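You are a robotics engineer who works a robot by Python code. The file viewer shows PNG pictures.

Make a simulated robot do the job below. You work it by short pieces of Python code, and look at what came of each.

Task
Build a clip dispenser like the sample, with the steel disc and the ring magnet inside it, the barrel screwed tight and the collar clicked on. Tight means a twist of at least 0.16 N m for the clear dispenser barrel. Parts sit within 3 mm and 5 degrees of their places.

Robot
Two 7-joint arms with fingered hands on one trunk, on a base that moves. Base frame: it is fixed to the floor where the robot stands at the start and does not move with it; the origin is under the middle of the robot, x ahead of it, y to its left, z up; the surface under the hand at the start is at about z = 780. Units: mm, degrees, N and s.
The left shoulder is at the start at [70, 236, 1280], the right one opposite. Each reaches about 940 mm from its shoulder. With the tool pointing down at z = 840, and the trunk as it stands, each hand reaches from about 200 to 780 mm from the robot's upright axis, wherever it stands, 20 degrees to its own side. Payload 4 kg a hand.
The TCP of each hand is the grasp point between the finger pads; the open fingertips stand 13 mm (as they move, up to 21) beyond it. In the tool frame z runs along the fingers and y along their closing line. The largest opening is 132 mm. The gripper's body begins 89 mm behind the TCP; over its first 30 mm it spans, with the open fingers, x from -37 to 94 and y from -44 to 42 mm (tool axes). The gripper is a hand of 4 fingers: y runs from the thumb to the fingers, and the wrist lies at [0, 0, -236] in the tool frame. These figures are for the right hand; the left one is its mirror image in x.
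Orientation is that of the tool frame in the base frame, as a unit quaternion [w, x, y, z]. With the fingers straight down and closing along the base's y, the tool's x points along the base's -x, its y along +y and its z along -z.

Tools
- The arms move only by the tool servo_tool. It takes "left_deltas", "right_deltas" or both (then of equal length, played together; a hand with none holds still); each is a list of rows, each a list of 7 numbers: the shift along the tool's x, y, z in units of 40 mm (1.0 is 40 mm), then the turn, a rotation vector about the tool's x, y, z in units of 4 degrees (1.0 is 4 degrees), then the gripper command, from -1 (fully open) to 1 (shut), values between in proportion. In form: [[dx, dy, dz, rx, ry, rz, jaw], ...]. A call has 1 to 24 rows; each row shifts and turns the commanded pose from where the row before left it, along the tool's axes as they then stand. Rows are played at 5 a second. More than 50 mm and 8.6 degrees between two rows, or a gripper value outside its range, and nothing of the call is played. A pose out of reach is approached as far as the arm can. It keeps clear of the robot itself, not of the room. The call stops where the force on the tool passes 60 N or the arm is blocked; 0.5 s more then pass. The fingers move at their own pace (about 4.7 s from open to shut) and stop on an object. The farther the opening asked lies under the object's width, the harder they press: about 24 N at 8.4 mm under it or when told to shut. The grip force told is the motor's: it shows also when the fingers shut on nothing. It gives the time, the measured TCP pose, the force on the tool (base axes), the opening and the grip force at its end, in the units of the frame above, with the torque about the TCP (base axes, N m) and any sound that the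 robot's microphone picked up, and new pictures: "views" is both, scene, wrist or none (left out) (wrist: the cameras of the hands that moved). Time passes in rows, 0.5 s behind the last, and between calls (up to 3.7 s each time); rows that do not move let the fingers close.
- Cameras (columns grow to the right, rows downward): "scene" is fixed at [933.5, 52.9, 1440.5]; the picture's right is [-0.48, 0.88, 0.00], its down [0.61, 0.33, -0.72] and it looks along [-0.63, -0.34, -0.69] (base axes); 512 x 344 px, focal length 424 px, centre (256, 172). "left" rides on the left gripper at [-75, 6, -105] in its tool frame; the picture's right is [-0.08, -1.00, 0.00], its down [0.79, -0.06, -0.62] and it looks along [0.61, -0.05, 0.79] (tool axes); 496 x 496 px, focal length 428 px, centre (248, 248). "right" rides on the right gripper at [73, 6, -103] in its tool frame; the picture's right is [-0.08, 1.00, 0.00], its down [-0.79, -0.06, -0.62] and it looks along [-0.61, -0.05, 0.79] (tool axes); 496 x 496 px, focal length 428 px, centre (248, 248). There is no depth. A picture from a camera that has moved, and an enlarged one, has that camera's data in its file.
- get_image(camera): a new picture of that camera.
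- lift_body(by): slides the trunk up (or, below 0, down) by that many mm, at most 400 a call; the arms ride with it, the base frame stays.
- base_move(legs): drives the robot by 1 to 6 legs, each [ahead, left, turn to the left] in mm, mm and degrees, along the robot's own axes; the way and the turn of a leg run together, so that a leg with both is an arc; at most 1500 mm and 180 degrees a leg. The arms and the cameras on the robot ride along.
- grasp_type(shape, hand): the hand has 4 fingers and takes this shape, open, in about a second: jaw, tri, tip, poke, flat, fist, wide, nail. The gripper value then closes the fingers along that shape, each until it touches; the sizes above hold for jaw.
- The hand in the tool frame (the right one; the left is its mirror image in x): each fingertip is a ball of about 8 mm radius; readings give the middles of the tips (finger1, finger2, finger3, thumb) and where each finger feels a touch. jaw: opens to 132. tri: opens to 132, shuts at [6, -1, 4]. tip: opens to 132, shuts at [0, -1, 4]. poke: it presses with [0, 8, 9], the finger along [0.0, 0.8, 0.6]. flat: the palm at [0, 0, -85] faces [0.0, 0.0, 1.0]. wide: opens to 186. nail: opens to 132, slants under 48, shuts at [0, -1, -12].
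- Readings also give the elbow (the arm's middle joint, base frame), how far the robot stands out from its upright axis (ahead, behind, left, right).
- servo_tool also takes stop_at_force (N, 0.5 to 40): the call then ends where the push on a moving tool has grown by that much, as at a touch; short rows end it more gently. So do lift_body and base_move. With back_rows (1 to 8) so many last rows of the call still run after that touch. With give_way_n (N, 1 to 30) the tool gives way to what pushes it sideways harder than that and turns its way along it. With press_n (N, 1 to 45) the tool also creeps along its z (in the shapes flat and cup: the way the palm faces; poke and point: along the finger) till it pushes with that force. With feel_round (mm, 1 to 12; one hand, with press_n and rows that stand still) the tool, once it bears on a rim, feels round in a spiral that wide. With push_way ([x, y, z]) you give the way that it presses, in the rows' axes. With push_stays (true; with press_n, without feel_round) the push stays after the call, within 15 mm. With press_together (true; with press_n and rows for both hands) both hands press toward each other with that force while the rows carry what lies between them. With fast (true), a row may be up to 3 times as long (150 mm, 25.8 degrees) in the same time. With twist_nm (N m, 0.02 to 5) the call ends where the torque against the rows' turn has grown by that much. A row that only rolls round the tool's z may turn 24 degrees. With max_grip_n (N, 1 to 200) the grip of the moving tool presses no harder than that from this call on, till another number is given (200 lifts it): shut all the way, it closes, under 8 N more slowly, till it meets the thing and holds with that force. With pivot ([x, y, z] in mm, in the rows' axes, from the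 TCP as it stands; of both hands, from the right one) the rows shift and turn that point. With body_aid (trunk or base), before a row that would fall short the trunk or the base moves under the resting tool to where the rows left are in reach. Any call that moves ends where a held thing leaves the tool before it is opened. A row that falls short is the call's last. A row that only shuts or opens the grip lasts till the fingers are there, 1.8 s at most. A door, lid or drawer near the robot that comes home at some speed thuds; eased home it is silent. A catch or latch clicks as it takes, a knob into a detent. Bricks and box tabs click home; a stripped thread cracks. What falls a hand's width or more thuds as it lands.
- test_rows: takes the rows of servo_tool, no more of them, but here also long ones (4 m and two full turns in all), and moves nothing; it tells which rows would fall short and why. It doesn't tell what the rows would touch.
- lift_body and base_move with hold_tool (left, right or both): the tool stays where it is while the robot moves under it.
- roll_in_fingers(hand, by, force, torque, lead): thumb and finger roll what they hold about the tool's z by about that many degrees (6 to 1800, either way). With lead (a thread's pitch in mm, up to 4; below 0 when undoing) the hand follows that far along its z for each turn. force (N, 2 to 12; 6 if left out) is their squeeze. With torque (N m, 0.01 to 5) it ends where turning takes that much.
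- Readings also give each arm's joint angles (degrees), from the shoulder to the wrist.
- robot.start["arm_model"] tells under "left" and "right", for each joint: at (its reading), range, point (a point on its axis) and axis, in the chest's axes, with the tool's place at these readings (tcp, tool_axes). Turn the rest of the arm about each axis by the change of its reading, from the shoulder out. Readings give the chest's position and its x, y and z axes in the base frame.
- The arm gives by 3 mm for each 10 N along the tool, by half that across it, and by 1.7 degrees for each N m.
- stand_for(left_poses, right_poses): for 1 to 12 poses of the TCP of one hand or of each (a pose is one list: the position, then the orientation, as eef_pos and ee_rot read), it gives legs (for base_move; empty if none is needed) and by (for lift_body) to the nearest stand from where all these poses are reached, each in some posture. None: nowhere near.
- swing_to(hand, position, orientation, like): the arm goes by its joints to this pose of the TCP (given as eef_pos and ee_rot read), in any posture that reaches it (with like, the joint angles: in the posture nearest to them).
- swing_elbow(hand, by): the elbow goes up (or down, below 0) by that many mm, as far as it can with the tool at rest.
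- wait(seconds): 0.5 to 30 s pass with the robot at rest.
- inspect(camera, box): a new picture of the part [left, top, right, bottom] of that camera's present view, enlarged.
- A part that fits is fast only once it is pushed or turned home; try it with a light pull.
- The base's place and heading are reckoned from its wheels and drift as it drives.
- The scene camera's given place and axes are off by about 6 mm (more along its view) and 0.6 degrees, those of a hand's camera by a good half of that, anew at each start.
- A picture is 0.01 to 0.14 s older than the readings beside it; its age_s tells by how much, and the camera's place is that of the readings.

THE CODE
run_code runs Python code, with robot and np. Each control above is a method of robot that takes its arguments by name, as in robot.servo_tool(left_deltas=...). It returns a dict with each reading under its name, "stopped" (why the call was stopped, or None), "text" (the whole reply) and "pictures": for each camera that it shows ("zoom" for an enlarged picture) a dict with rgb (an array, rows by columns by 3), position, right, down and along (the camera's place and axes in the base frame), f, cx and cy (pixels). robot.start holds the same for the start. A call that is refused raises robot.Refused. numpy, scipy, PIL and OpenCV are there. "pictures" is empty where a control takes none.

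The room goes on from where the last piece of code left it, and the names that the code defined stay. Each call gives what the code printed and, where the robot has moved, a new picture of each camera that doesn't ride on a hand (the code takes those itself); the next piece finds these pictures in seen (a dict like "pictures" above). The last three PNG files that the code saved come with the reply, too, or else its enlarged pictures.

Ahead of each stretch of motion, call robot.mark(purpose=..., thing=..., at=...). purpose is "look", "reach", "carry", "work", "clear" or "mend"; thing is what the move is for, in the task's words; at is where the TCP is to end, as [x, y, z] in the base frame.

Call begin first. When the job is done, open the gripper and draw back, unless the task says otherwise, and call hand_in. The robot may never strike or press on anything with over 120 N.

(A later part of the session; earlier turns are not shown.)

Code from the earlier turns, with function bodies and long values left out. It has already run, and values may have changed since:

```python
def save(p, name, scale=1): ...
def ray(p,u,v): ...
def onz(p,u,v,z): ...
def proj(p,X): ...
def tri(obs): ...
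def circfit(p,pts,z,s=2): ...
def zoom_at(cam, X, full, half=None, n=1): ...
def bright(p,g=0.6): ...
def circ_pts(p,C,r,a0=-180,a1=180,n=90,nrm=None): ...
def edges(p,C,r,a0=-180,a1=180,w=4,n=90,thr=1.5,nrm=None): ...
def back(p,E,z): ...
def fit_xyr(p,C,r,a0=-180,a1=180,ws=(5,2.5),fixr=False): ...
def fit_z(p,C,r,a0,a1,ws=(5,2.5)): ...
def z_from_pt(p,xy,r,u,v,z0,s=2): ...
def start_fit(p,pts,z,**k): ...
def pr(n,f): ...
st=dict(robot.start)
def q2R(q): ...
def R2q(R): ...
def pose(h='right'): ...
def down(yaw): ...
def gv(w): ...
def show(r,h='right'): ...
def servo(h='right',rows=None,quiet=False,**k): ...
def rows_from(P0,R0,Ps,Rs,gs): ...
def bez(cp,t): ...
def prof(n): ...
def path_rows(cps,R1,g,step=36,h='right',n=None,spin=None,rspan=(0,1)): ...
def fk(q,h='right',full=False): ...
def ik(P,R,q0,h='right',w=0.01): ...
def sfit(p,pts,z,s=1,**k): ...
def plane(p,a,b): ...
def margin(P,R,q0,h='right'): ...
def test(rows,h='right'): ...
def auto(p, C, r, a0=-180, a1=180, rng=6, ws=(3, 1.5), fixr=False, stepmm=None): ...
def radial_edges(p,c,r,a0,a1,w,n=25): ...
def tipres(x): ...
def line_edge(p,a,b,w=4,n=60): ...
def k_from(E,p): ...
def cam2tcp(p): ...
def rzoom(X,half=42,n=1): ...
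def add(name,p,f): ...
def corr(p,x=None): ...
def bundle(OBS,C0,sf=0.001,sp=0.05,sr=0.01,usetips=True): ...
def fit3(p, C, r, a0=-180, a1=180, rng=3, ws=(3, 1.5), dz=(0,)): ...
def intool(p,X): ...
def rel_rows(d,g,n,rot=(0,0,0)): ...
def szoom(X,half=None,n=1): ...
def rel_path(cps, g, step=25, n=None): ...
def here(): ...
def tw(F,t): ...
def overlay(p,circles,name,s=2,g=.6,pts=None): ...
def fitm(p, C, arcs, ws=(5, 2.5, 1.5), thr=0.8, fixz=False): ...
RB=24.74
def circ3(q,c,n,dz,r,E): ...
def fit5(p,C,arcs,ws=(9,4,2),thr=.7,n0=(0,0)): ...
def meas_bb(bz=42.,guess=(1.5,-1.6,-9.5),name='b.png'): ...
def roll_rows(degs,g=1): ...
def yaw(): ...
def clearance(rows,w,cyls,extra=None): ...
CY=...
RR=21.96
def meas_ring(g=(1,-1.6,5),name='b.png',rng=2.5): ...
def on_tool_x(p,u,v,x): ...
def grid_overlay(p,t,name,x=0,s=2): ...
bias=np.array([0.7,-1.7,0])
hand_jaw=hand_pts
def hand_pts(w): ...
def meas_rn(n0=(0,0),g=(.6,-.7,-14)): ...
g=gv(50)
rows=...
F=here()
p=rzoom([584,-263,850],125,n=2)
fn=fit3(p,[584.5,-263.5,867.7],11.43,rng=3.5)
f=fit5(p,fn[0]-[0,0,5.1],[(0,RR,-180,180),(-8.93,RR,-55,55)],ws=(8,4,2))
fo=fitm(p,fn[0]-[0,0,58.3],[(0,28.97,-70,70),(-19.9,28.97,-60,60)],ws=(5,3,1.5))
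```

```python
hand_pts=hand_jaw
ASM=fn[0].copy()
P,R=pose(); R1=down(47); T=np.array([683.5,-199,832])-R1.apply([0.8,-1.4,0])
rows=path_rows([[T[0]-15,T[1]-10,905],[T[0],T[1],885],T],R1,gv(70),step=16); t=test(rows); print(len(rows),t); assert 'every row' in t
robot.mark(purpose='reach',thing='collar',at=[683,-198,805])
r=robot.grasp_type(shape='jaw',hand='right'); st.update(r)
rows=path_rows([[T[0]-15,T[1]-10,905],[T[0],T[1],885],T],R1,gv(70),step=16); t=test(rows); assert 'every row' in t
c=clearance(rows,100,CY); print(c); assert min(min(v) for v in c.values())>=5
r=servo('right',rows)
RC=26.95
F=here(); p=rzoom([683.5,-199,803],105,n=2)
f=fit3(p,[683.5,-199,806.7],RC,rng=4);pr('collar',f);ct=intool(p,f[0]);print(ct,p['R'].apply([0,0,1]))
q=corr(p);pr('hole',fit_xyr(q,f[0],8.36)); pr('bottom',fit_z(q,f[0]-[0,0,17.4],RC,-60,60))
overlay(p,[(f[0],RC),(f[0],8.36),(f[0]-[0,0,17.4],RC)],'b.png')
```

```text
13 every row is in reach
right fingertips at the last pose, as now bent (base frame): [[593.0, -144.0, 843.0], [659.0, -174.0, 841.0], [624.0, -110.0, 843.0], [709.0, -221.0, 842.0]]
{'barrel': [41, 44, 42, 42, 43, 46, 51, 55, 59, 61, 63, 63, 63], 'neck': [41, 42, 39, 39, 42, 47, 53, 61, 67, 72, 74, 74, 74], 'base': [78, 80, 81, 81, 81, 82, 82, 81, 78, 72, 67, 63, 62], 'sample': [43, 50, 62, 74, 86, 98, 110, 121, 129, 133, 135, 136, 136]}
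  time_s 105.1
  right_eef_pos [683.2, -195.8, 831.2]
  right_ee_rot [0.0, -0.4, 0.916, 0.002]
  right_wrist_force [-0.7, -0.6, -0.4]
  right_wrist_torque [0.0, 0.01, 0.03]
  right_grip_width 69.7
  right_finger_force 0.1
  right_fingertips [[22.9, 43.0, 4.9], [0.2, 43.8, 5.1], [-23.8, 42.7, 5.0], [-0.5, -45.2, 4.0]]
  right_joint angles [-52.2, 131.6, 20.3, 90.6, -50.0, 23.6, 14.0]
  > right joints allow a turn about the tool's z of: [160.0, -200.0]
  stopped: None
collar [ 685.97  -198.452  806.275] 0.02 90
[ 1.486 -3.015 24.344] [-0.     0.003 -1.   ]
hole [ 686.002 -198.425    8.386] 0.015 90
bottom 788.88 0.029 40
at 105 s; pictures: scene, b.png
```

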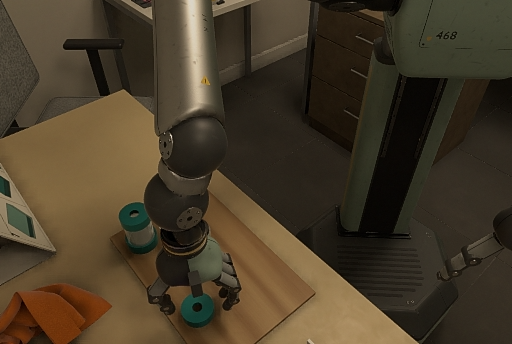

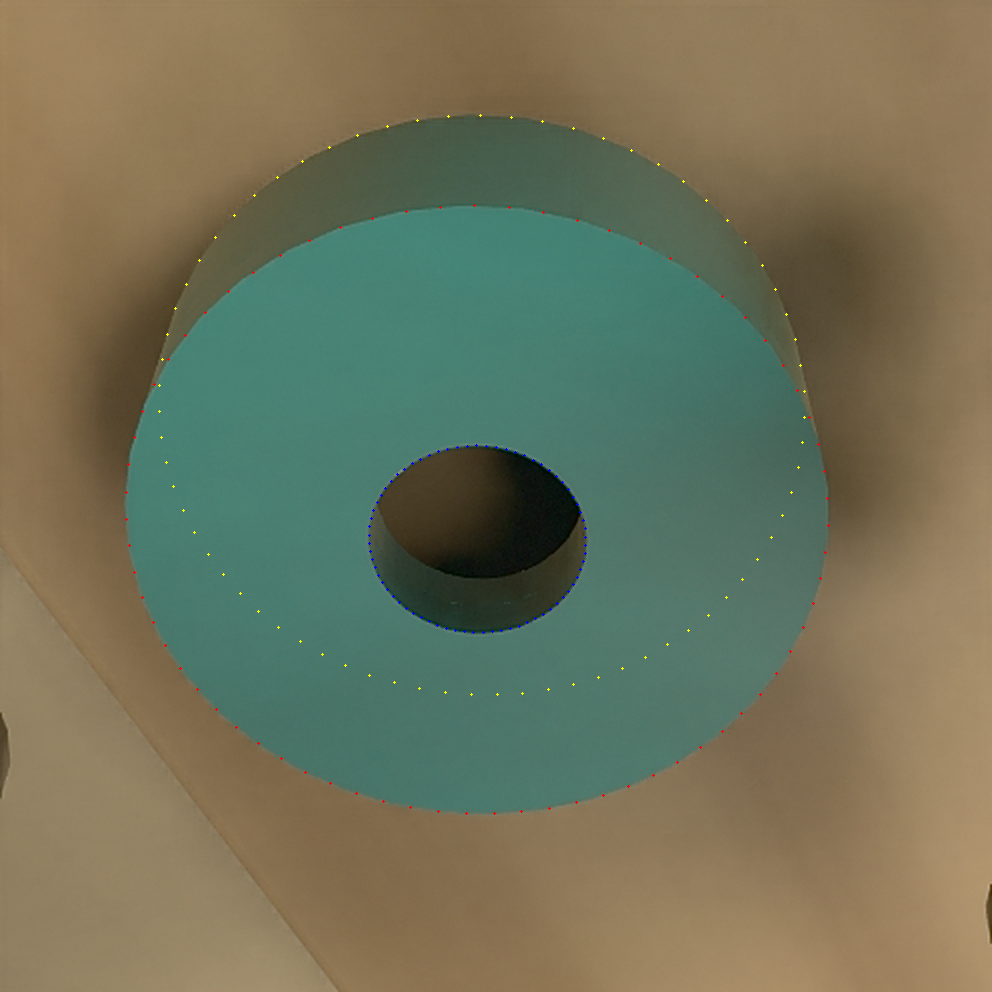

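```python
d=ct-[0.9,-1.4,-2.2]
rows=rel_rows(d,gv(62),4); t=test(rows); assert 'every row' in t
r=servo('right',rows,quiet=True); print(r['right_wrist_force'])
r=servo('right',[[0,0,0,0,0,0,1]])
CARC=[(0,8.38,-180,180),(0,RC,-15,75),(0,RC,115,185),(-17.4,RC,-10,60)]
def meas_collar(g=(1.2,-1.4,-2.2)):
    F=here(); p=rzoom(tw(F,[0,0,2]),125,n=2)
    f=fit3(p,tw(p,g),8.38,rng=3)
    f=fit5(p,f[0],CARC,ws=(9,4,2)); f=fit5(p,f[0],CARC,ws=(3,2),n0=f[4][:2])
    print('collar top',intool(p,f[0]),f[0],f[2],f[3],'tilt',np.degrees(f[4][:2]))
    overlay(p,[(f[0],RC),(f[0],8.38),(f[0]-17.4*f[4],RC)],'b.png'); return p,f
p,f=meas_collar(); it=intool(p,f[0])
assert r['right_finger_force']>8 and np.degrees(np.linalg.norm(f[4][:2]))<2 and f[2]<.05
P,R=pose(); T=np.array([ASM[0],ASM[1],867.8+5+17.4])-R.apply(it)
rows=path_rows([[P[0],P[1],895],[P[0]-20,P[1]-12,918],[T[0],T[1],910],T],None,1,step=22); t=test(rows); print(len(rows),t); assert 'every row' in t
ex=np.array([[it[0]+23*np.cos(a),it[1]+23*np.sin(a),it[2]+13,5.5] for a in np.linspace(0,6.28,24)])
CY['ring']=[ASM[0],ASM[1],863,22]
c=clearance(rows,48,CY,ex); print(c); assert min(min(v) for v in c.values())>=4
robot.mark(purpose='carry',thing='collar',at=[float(T[0]),float(T[1]),870])
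r=servo('right',rows)
def meas_cn(g):
    p,f=meas_collar(g)
    F=here(); pb=rzoom([*tw(F,[1,-1.4,0])[:2],815],100,n=2)
    fo=fit3(pb,[*tw(pb,[1,-1.4,0])[:2],809.3],28.97,-70,70,rng=3.4)
    fo=fitm(pb,fo[0],[(0,28.97,-60,95),(0,25.45,-50,60),(-19.9,28.97,-60,60)],ws=(3,1.5))
    nt=intool(pb,fo[0]+[0,0,58.3]); cb=intool(p,f[0]-8*f[4])
    print('neck top',nt,fo[2],'plug end',cb,'diff',nt-cb,'| collar top - rim',f[0]-fo[0])
    overlay(pb,[(fo[0],28.97),(fo[0]-[0,0,19.9],28.97),(fo[0]+[0,0,44.3],RB),(fo[0]+[0,0,53.2],RR)],'a.png')
    return nt,cb,f,p
nt,cb,f,p=meas_cn(it)
```

```text
[0.1, 0.3, -0.8]
  time_s 108.3
  right_eef_pos [683.2, -198.5, 805.9]
  right_ee_rot [0.0, -0.4, 0.916, 0.002]
  right_wrist_force [-0.2, -0.5, 0.0]
  right_wrist_torque [0.01, -0.01, -0.01]
  right_grip_width 41.3
  right_finger_force 24.2
  right_fingertips [[22.9, 20.5, 5.2], [0.1, 32.2, 5.4], [-23.4, 24.6, 4.6], [-0.4, -32.1, 2.7]]
  right_joint angles [-55.8, 131.5, 20.6, 89.6, -47.4, 22.1, 14.3]
  > left_mean force: [-0.01, 0.21, -0.17]
  > right_mean force: [0.09, 0.26, -0.01]
  > right_touch: [[18.0, 17.5, 5.3], [0.2, 27.2, 4.7], [-19.8, 18.6, 4.8], [0.4, -25.6, 2.2]]
  > right joints allow a turn about the tool's z of: [160.0, -200.0]
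  stopped: None
collar top [-0.768 -0.394 -2.522] [ 685.56  -197.501  808.234] 0.017 [90, 22, 17, 16] tilt [-0.033  0.725]
11 every row is in reach
right fingertips at the last pose, as now bent (base frame): [[554.0, -267.0, 882.0], [561.0, -242.0, 882.0], [583.0, -231.0, 882.0], [608.0, -286.0, 884.0]]
{'barrel': [57, 57, 54, 50, 46, 41, 36, 35, 31, 24, 18], 'neck': [67, 67, 65, 59, 50, 40, 28, 21, 17, 11, 6], 'base': [53, 55, 60, 69, 76, 78, 79, 79, 75, 68, 62], 'sample': [132, 132, 129, 124, 115, 103, 90, 77, 61, 50, 45], 'ring': [60, 60, 58, 52, 44, 37, 28, 25, 21, 14, 8]}
  time_s 111.0
  right_eef_pos [586.9, -263.4, 887.7]
  right_ee_rot [0.0, -0.4, 0.916, 0.002]
  right_wrist_force [-0.8, -0.3, -0.1]
  right_wrist_torque [0.03, -0.03, -0.01]
  right_grip_width 41.2
  right_finger_force 23.9
  right_fingertips [[22.9, 20.5, 5.2], [0.1, 32.2, 5.4], [-23.4, 24.6, 4.6], [-0.4, -32.1, 2.7]]
  right_joint angles [-19.7, 115.2, 5.2, 112.0, -65.8, 15.9, 9.3]
  > right_touch: [[17.6, 18.4, 5.6], [0.4, 26.0, 5.5], [-19.9, 18.6, 5.0], [0.1, -25.7, 3.9]]
  > right joints allow a turn about the tool's z of: [160.0, -190.0]
  stopped: None
collar top [-0.775 -0.489 -2.52 ] [ 587.263 -262.131  888.966] 0.023 [86, 22, 17, 17] tilt [-0.066  0.716]
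neck top [ 1.943  0.374 20.306] 0.033 plug end [-0.679 -0.585  5.479] diff [ 2.623  0.959 14.827] | collar top - rim [ 2.472  1.303 81.133]
at 111 s; pictures: scene, b.png, a.png
```

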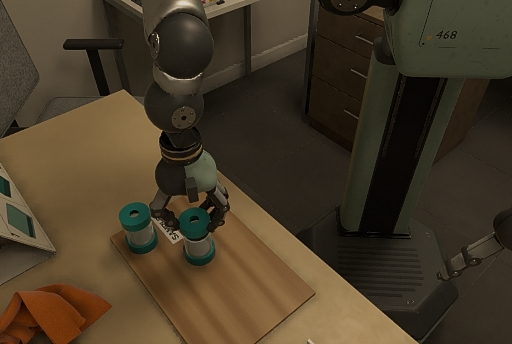

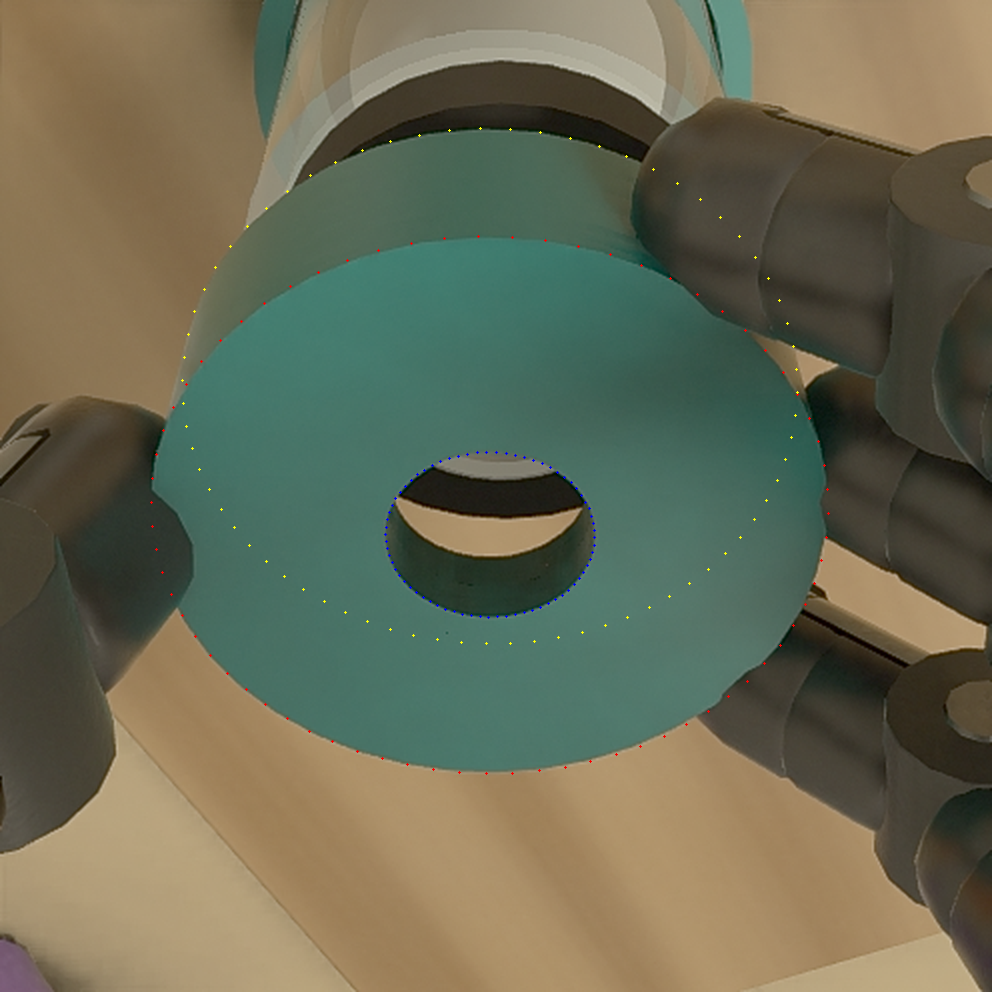

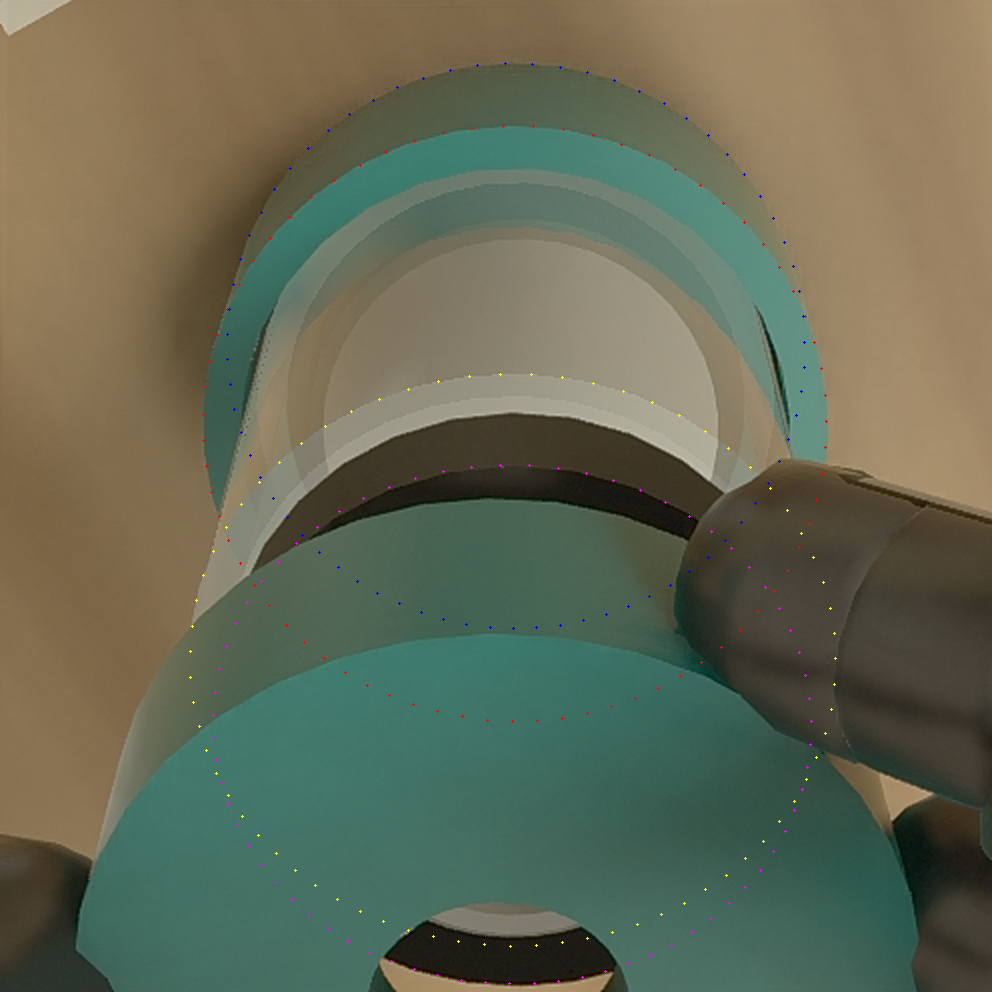

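```python
om=p['R'].inv().apply(np.cross(f[4],[0,0,1])); d=(nt-cb)*[1,1,0]-np.cross(om,cb-bias); d[2]=9.0
r=servo('right',rel_rows(d,1,4,np.degrees(om)),quiet=True,stop_at_force=3); print(r['right_wrist_force'],r['stopped'])
nt,cb,f,p=meas_cn(it)
```

```text
[-0.2, 0.7, 0.1] None
collar top [-0.829 -0.496 -2.414] [ 585.038 -263.833  881.284] 0.031 [90, 22, 17, 17] tilt [0.207 0.095]
neck top [-2.058 -1.657 11.746] 0.027 plug end [-0.751 -0.598  5.585] diff [-1.307 -1.059  6.162] | collar top - rim [-1.598 -0.311 72.468]
at 112 s; pictures: scene, b.png, a.png
```

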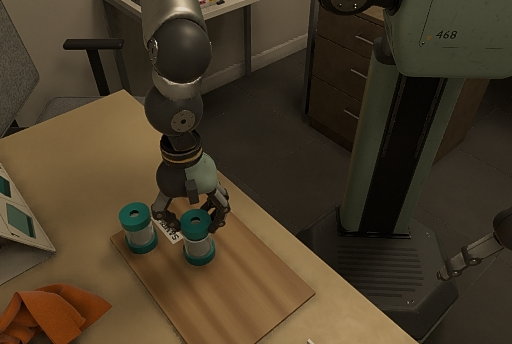

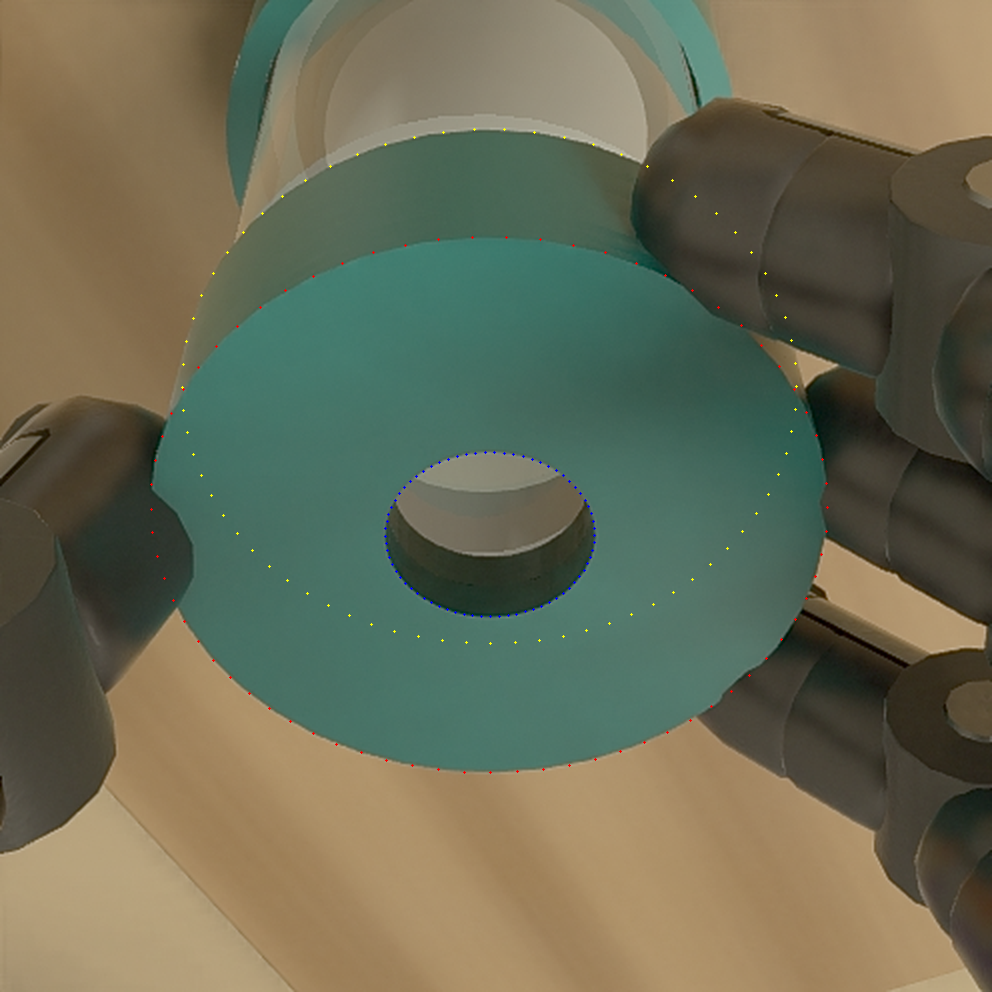

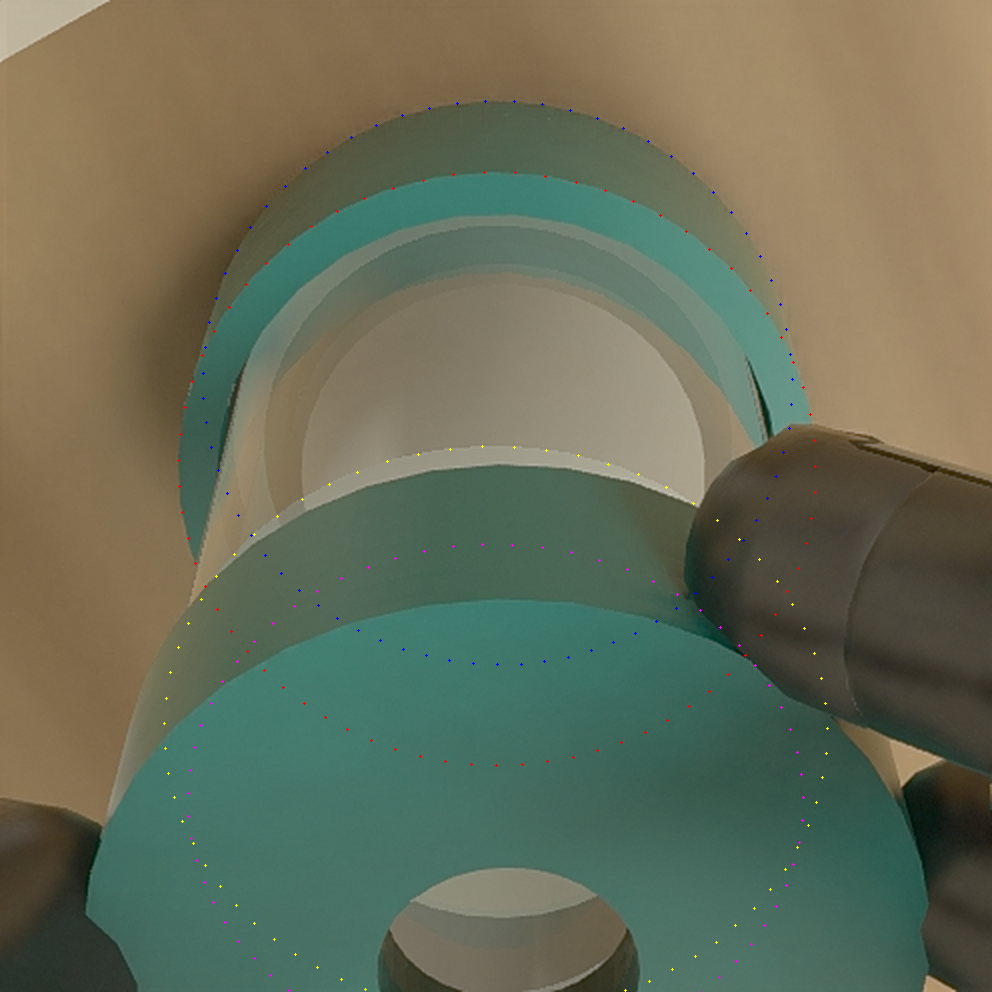

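```python
d=(nt-cb)
rows=[[d[0]*.7/40,d[1]*.7/40,.3/40,0,0,0,1],[d[0]*.3/40,d[1]*.3/40,.8/40,0,0,0,1]]+[[0,0,z/40,0,0,0,1] for z in (1.3,1.4,1.0,.5)]
r=servo('right',rows,quiet=True,stop_at_force=3); print(r['right_wrist_force'],r['stopped'])
nt,cb,f,p=meas_cn(it)
```

```text
[-0.2, -0.1, -0.3] None
collar top [-0.835 -0.493 -2.413] [ 585.1   -263.145  873.705] 0.032 [90, 22, 17, 17] tilt [0.176 0.106]
neck top [-0.94  -0.68   5.227] 0.032 plug end [-0.756 -0.598  5.586] diff [-0.183 -0.082 -0.359] | collar top - rim [-0.162 -0.059 65.941]
at 114 s; pictures: scene, b.png, a.png
```

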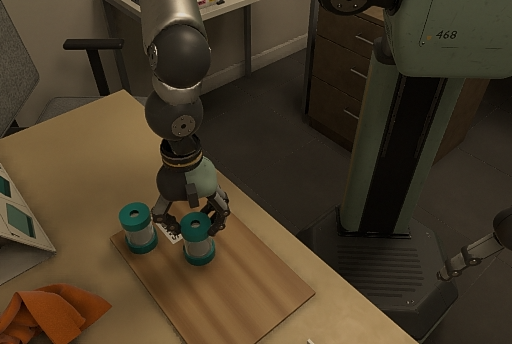

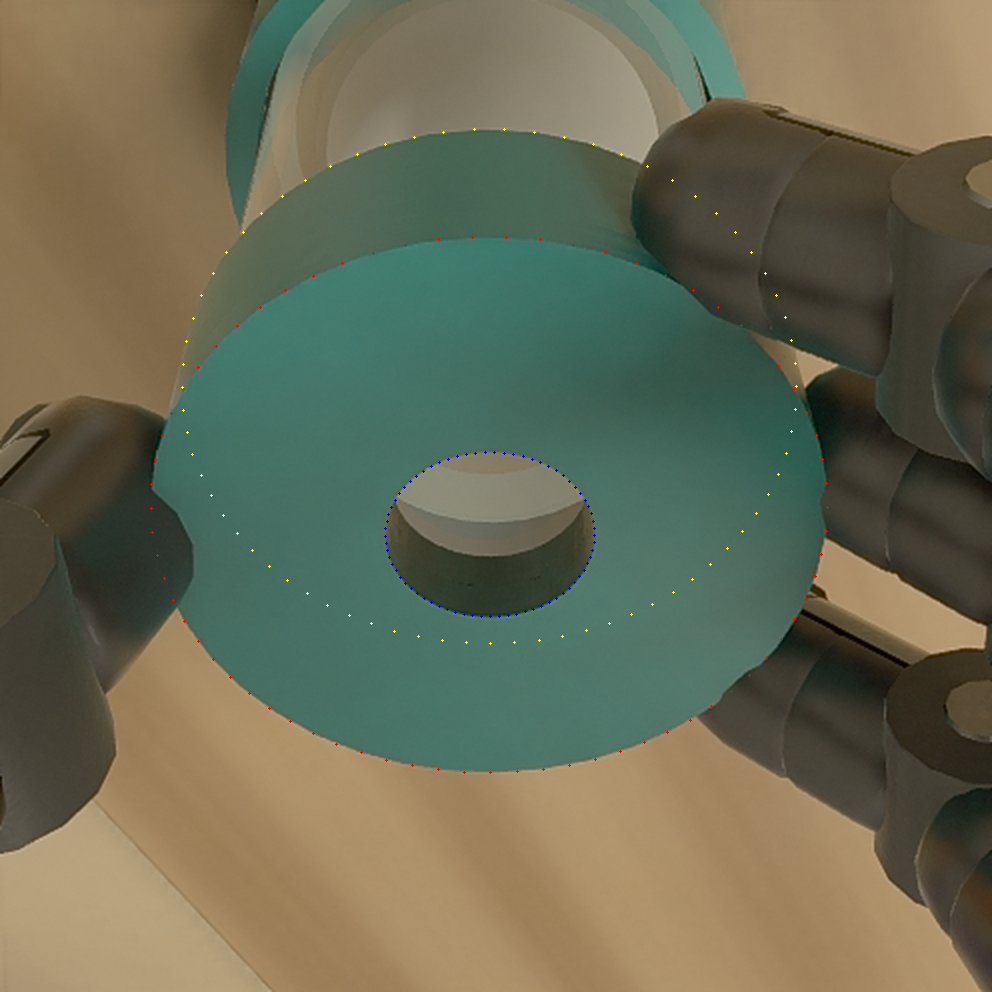

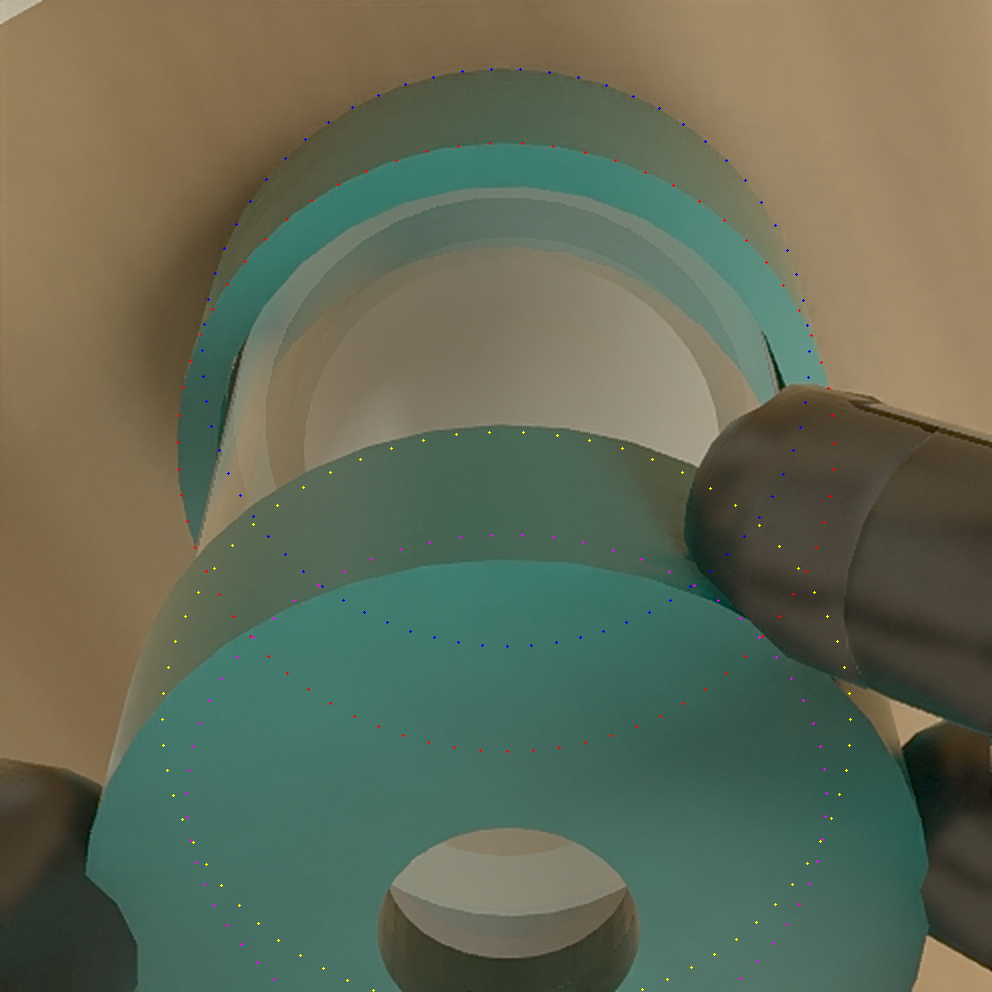

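```python
robot.mark(purpose='work',thing='collar',at=[584,-263,868])
r=servo('right',[[0,0,1.2/40,0,0,0,1]]*13,stop_at_force=30)
nt,cb,f,p=meas_cn(it-[0,0,1])
```

```text
time_s 116.5
  right_eef_pos [584.9, -263.6, 868.2]
  right_ee_rot [0.003, -0.399, 0.917, 0.004]
  right_wrist_force [-2.1, -3.1, 23.6]
  right_wrist_torque [0.04, -0.05, -0.01]
  right_grip_width 41.3
  right_finger_force 23.7
  right_fingertips [[23.8, 20.4, 3.9], [0.3, 32.2, 4.8], [-23.5, 22.8, 5.1], [-0.4, -32.1, 2.7]]
  right_joint angles [-22.8, 114.1, 5.2, 111.4, -63.5, 14.0, 8.9]
  > right_touch: [[18.8, 17.7, 4.8], [-1.0, 26.1, 4.3], [-20.1, 18.8, 4.7], [-0.6, -26.3, 2.3]]
  > right joints allow a turn about the tool's z of: [160.0, -190.0]
  > heard: snap
  stopped: None
collar top [-0.758 -0.911 -3.925] [ 584.514 -262.703  871.214] 0.035 [90, 22, 17, 17] tilt [0.2   0.183]
neck top [-0.539 -1.014  0.375] 0.031 plug end [-0.652 -0.964  4.075] diff [ 0.114 -0.049 -3.7  ] | collar top - rim [ 0.071  0.184 62.602]
at 117 s; pictures: scene, b.png, a.png
```

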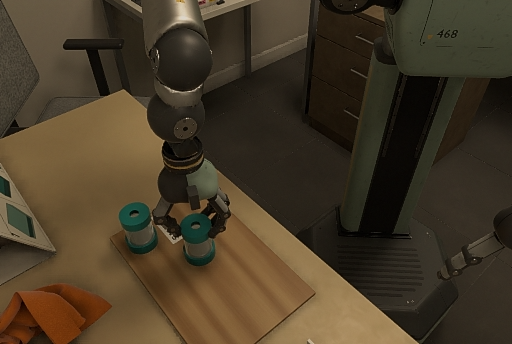

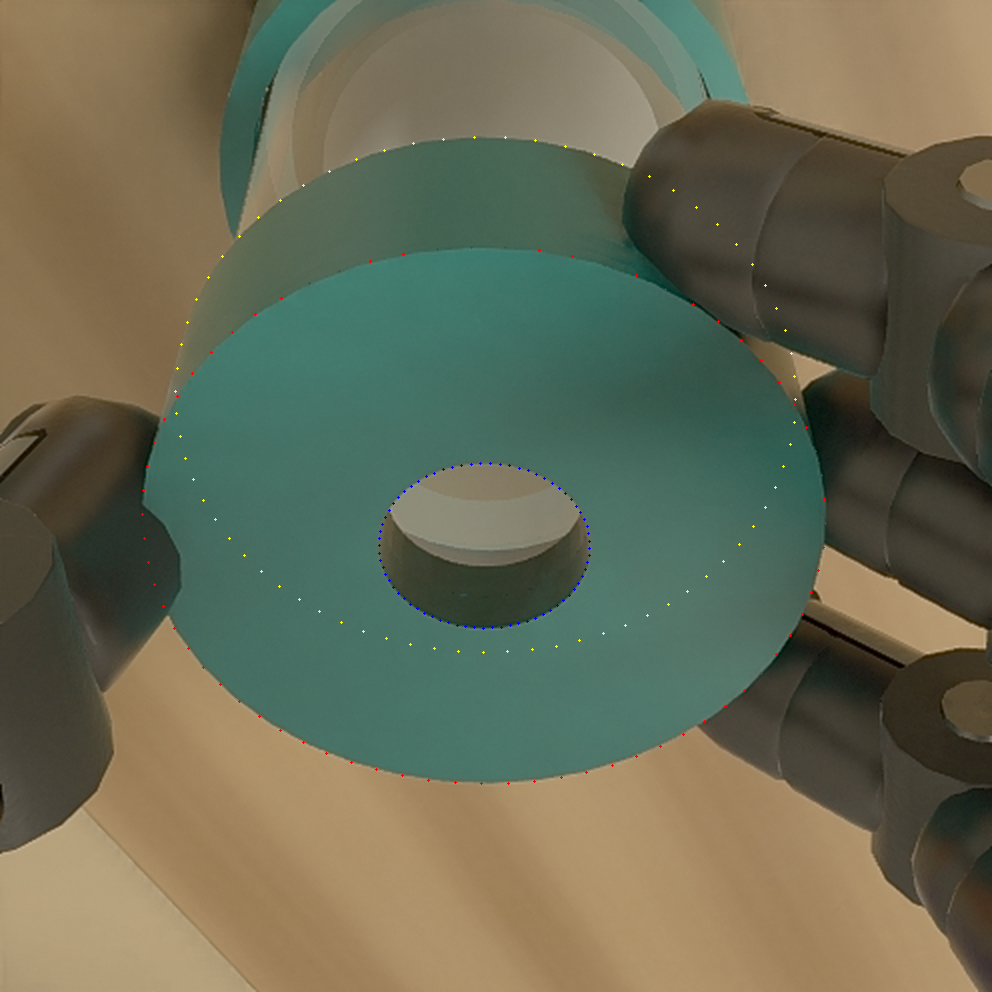

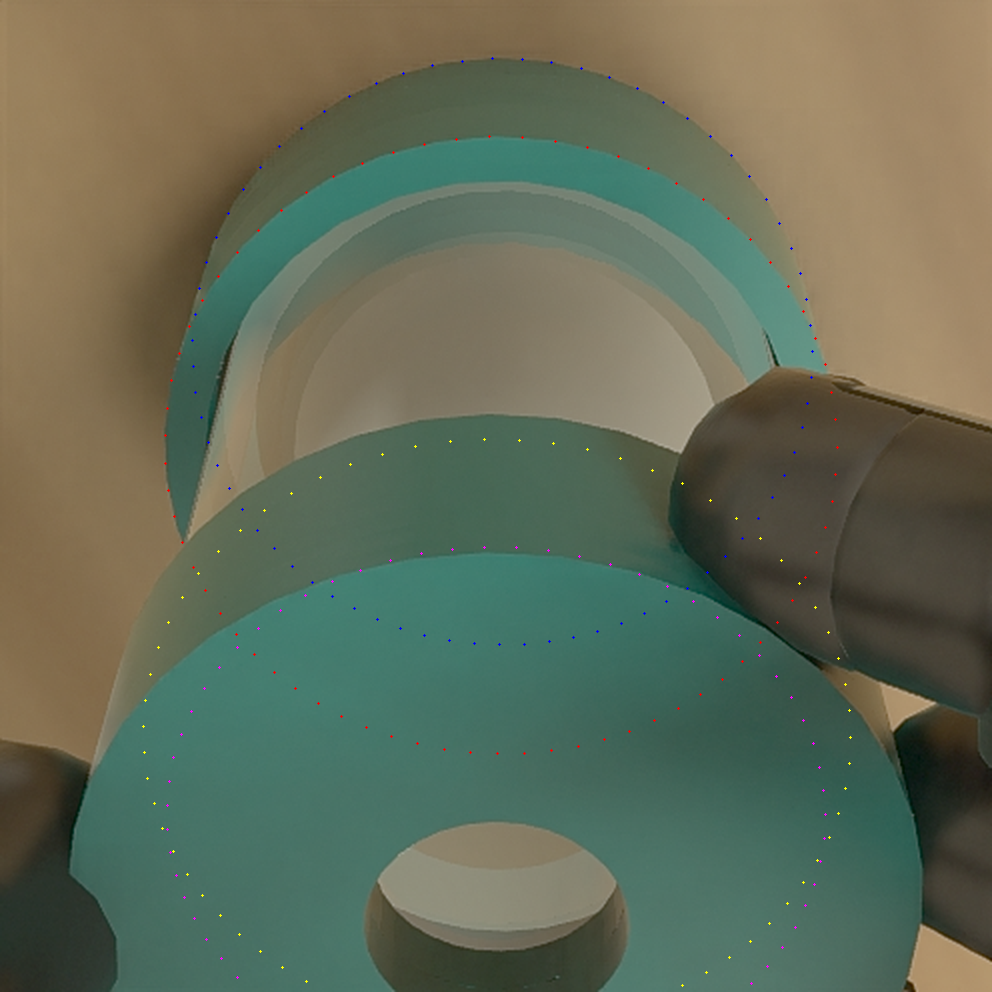

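```python
r=servo('right',rel_rows([0,0,-15.5],1,6)+[[0,0,0,0,0,0,1]]*2)
p,f=meas_collar(it-[0,0,1])
F=here(); pb=rzoom(f[0]-[0,0,58],100,n=2)
fo=fit3(pb,f[0]-[0,0,62.5],28.97,-70,70,rng=2); fo=fitm(pb,fo[0],[(0,28.97,-60,95),(0,25.45,-50,60),(-19.9,28.97,-60,60)],ws=(3,1.5)); print('rim',fo[0],fo[2],'collar top - rim',f[0]-fo[0])
ps=szoom([584,-263,830]); 
fs=fitm(ps,[584.3,-262.6,fo[0][2]],[(0,28.97,-80,80),(-19.9,28.97,-70,70)],ws=(6,3,1.5)); print(fs[0])
save(bright(ps),'a.png',2)
```

```text
time_s 118.2
  right_eef_pos [584.0, -263.9, 872.4]
  right_ee_rot [-0.001, -0.4, 0.916, 0.007]
  right_wrist_force [-0.4, -0.7, -2.4]
  right_wrist_torque [-0.02, 0.05, 0.02]
  right_grip_width 41.3
  right_finger_force 23.8
  right_fingertips [[22.6, 19.8, 5.7], [0.5, 32.7, 5.0], [-23.5, 22.8, 5.1], [-0.4, -32.1, 2.7]]
  right_joint angles [-21.1, 114.1, 4.7, 111.8, -64.5, 14.8, 8.9]
  > left_mean force: [-0.09, -0.14, 0.06]
  > right_mean force: [0.12, 0.1, -2.47]
  > right_touch: [[17.8, 17.8, 5.7], [0.4, 26.2, 5.3], [-20.0, 19.7, 4.7], [0.1, -26.0, 2.9]]
  > right joints allow a turn about the tool's z of: [160.0, -190.0]
  stopped: None
collar top [-0.917 -0.701 -2.375] [ 583.564 -264.173  873.414] 0.03 [90, 22, 17, 17] tilt [0.782 0.19 ]
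rim [ 582.81  -264.449  811.171] 0.054 collar top - rim [ 0.754  0.276 62.243]
[ 580.691 -267.219  806.977]
at 118 s; pictures: scene, b.png, a.png
```

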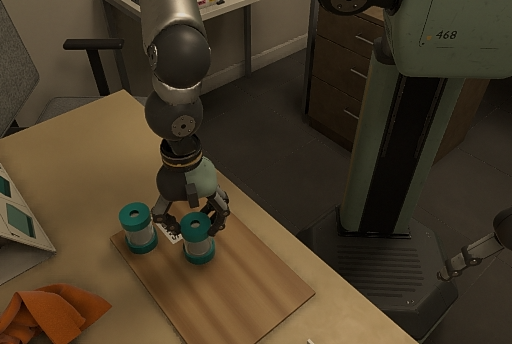

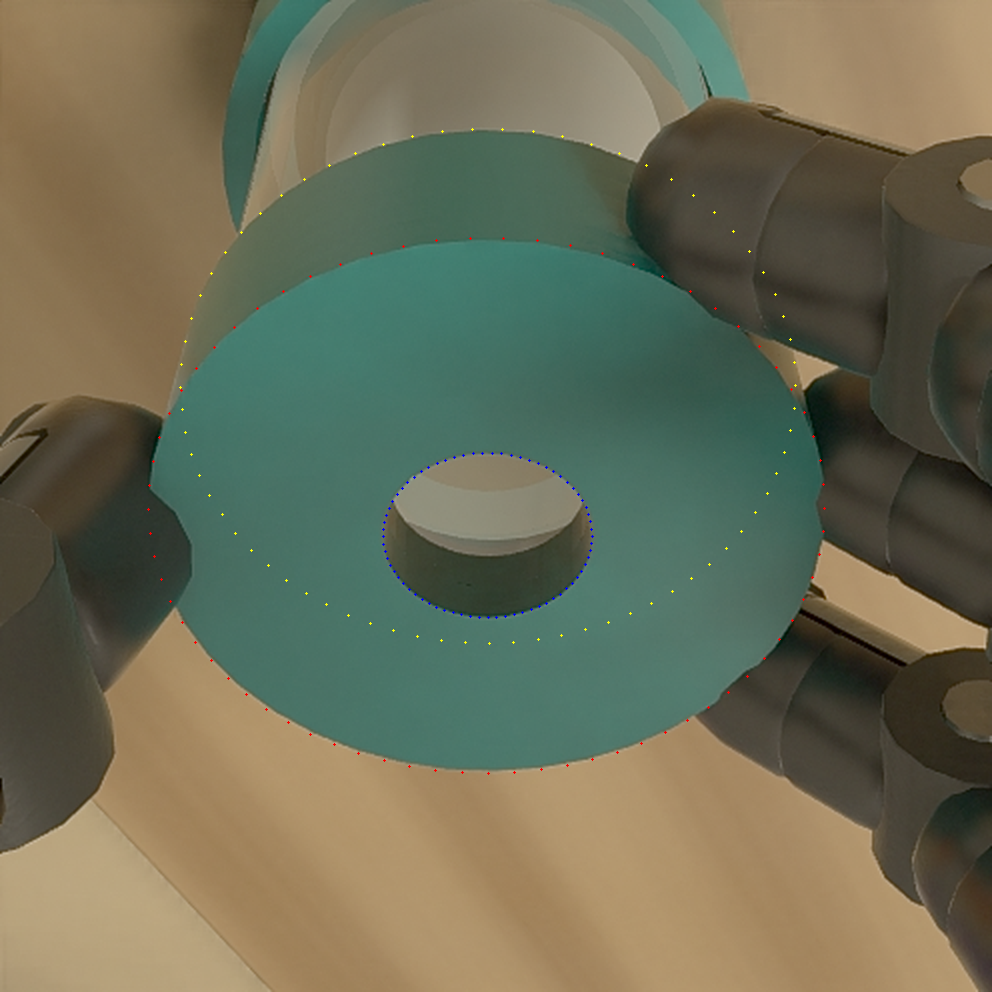

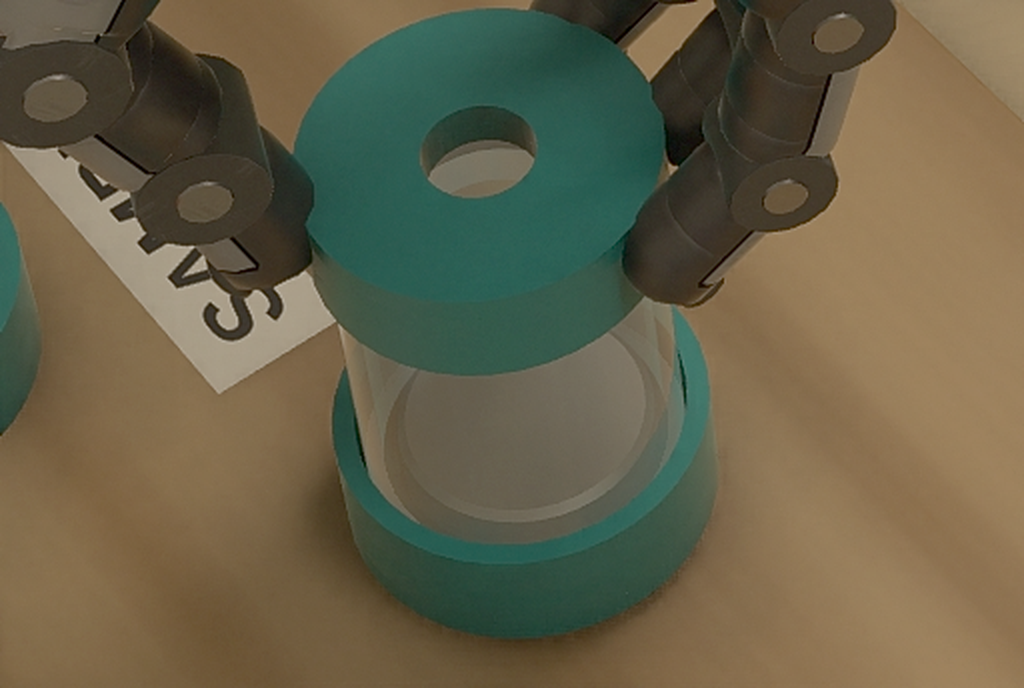

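```python
robot.mark(purpose='carry',thing='clip dispenser',at=[584,-264,869.5])
r=servo('right',rel_rows([0,0,3.4],1,3)+[[0,0,0,0,0,0,1]],quiet=True); print(r['right_wrist_force'],r['right_eef_pos'])
assert r['right_wrist_force'][2]>-1.8
robot.mark(purpose='clear',thing='clip dispenser',at=[520,-290,990])
r=servo('right',[[0,0,0,0,0,0,gv(74)]],quiet=True); print(r['right_grip_width'],r['right_wrist_force'],r.get('right_touch'))
assert r['right_grip_width']>66
P,R=pose(); CY2=dict(disp=[584,-263,871.5,27],sample=CY['sample'])
rows=path_rows([[P[0],P[1],930],[P[0],P[1],960],[520,-290,990]],None,gv(74),step=24); t=test(rows); print(len(rows),t); assert 'every row' in t
c=clearance(rows,74,CY2); print(c); assert min(min(v) for v in c.values())>=4
r=servo('right',rows)
# compare with the sample in the scene camera
for n,c in (('built',[584,-263]),('sample',[614.8,-374.2])):
    ps=szoom([*c,830],half=50,n=3); q=corr(ps)
    fb=auto(q,[*c,809.0],28.97,-80,80,rng=2.5,fixr=True); cxy=fb[0][:2]
    ft=fit_z(q,[*cxy,871.4],RC,-180,180,ws=(6,3)); ft2=fit_xyr(q,[*cxy,ft[0]],RC)
    print(n,'base',cxy,'top z',ft[0],'top centre',ft2[0])
save(bright(szoom([598,-315,830],half=80,n=2)),'a.png',2)
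```

```text
[0.3, -0.1, -0.9] [583.7, -264.2, 869.3]
74.8 [-0.1, -0.5, -1.6] None
9 every row is in reach
right fingertips at the last pose, as now bent (base frame): [[471.0, -278.0, 985.0], [486.0, -260.0, 985.0], [502.0, -244.0, 985.0], [554.0, -323.0, 986.0]]
{'disp': [9, 14, 31, 51, 69, 85, 98, 106, 111], 'sample': [34, 41, 54, 67, 81, 94, 105, 113, 117]}
  time_s 123.1
  right_eef_pos [520.8, -292.8, 987.8]
  right_ee_rot [0.0, -0.401, 0.916, 0.007]
  right_wrist_force [0.8, 0.2, 0.5]
  right_wrist_torque [0.03, -0.02, -0.01]
  right_grip_width 75.0
  right_finger_force 0.1
  right_fingertips [[22.7, 45.2, 5.6], [0.2, 46.4, 5.9], [-22.9, 45.3, 4.7], [0.3, -46.3, 2.8]]
  right_joint angles [12.1, 126.6, -15.4, 123.6, -67.3, 29.4, 9.0]
  > right joints allow a turn about the tool's z of: [160.0, -180.0]
  stopped: None
built base [ 583.28  -264.915] top z 871.37 top centre [ 583.281 -264.884   26.929]
sample base [ 615.166 -374.251] top z 871.38 top centre [ 615.163 -374.24    26.935]
at 123 s; pictures: scene, a.png
```

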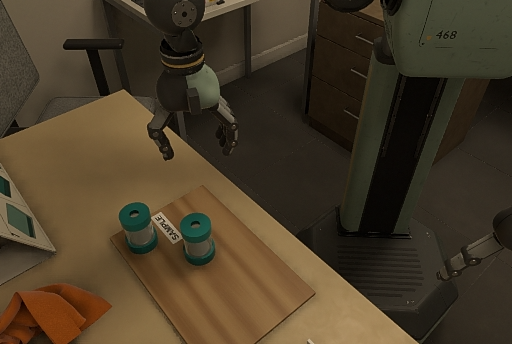

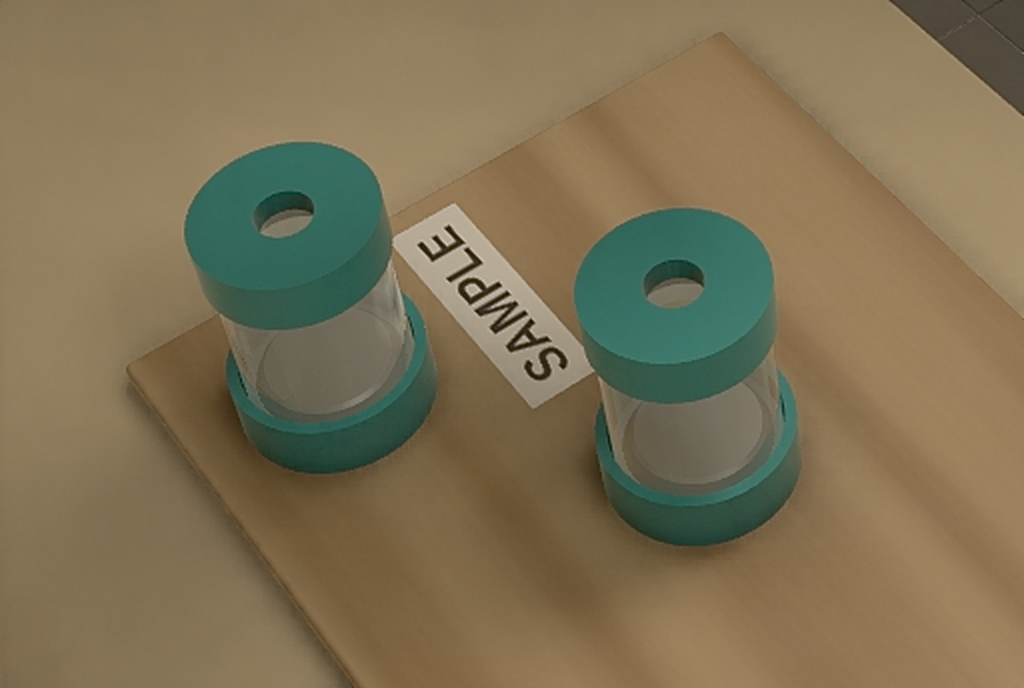

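Request:
hand_in()

```text
Handed in.
```

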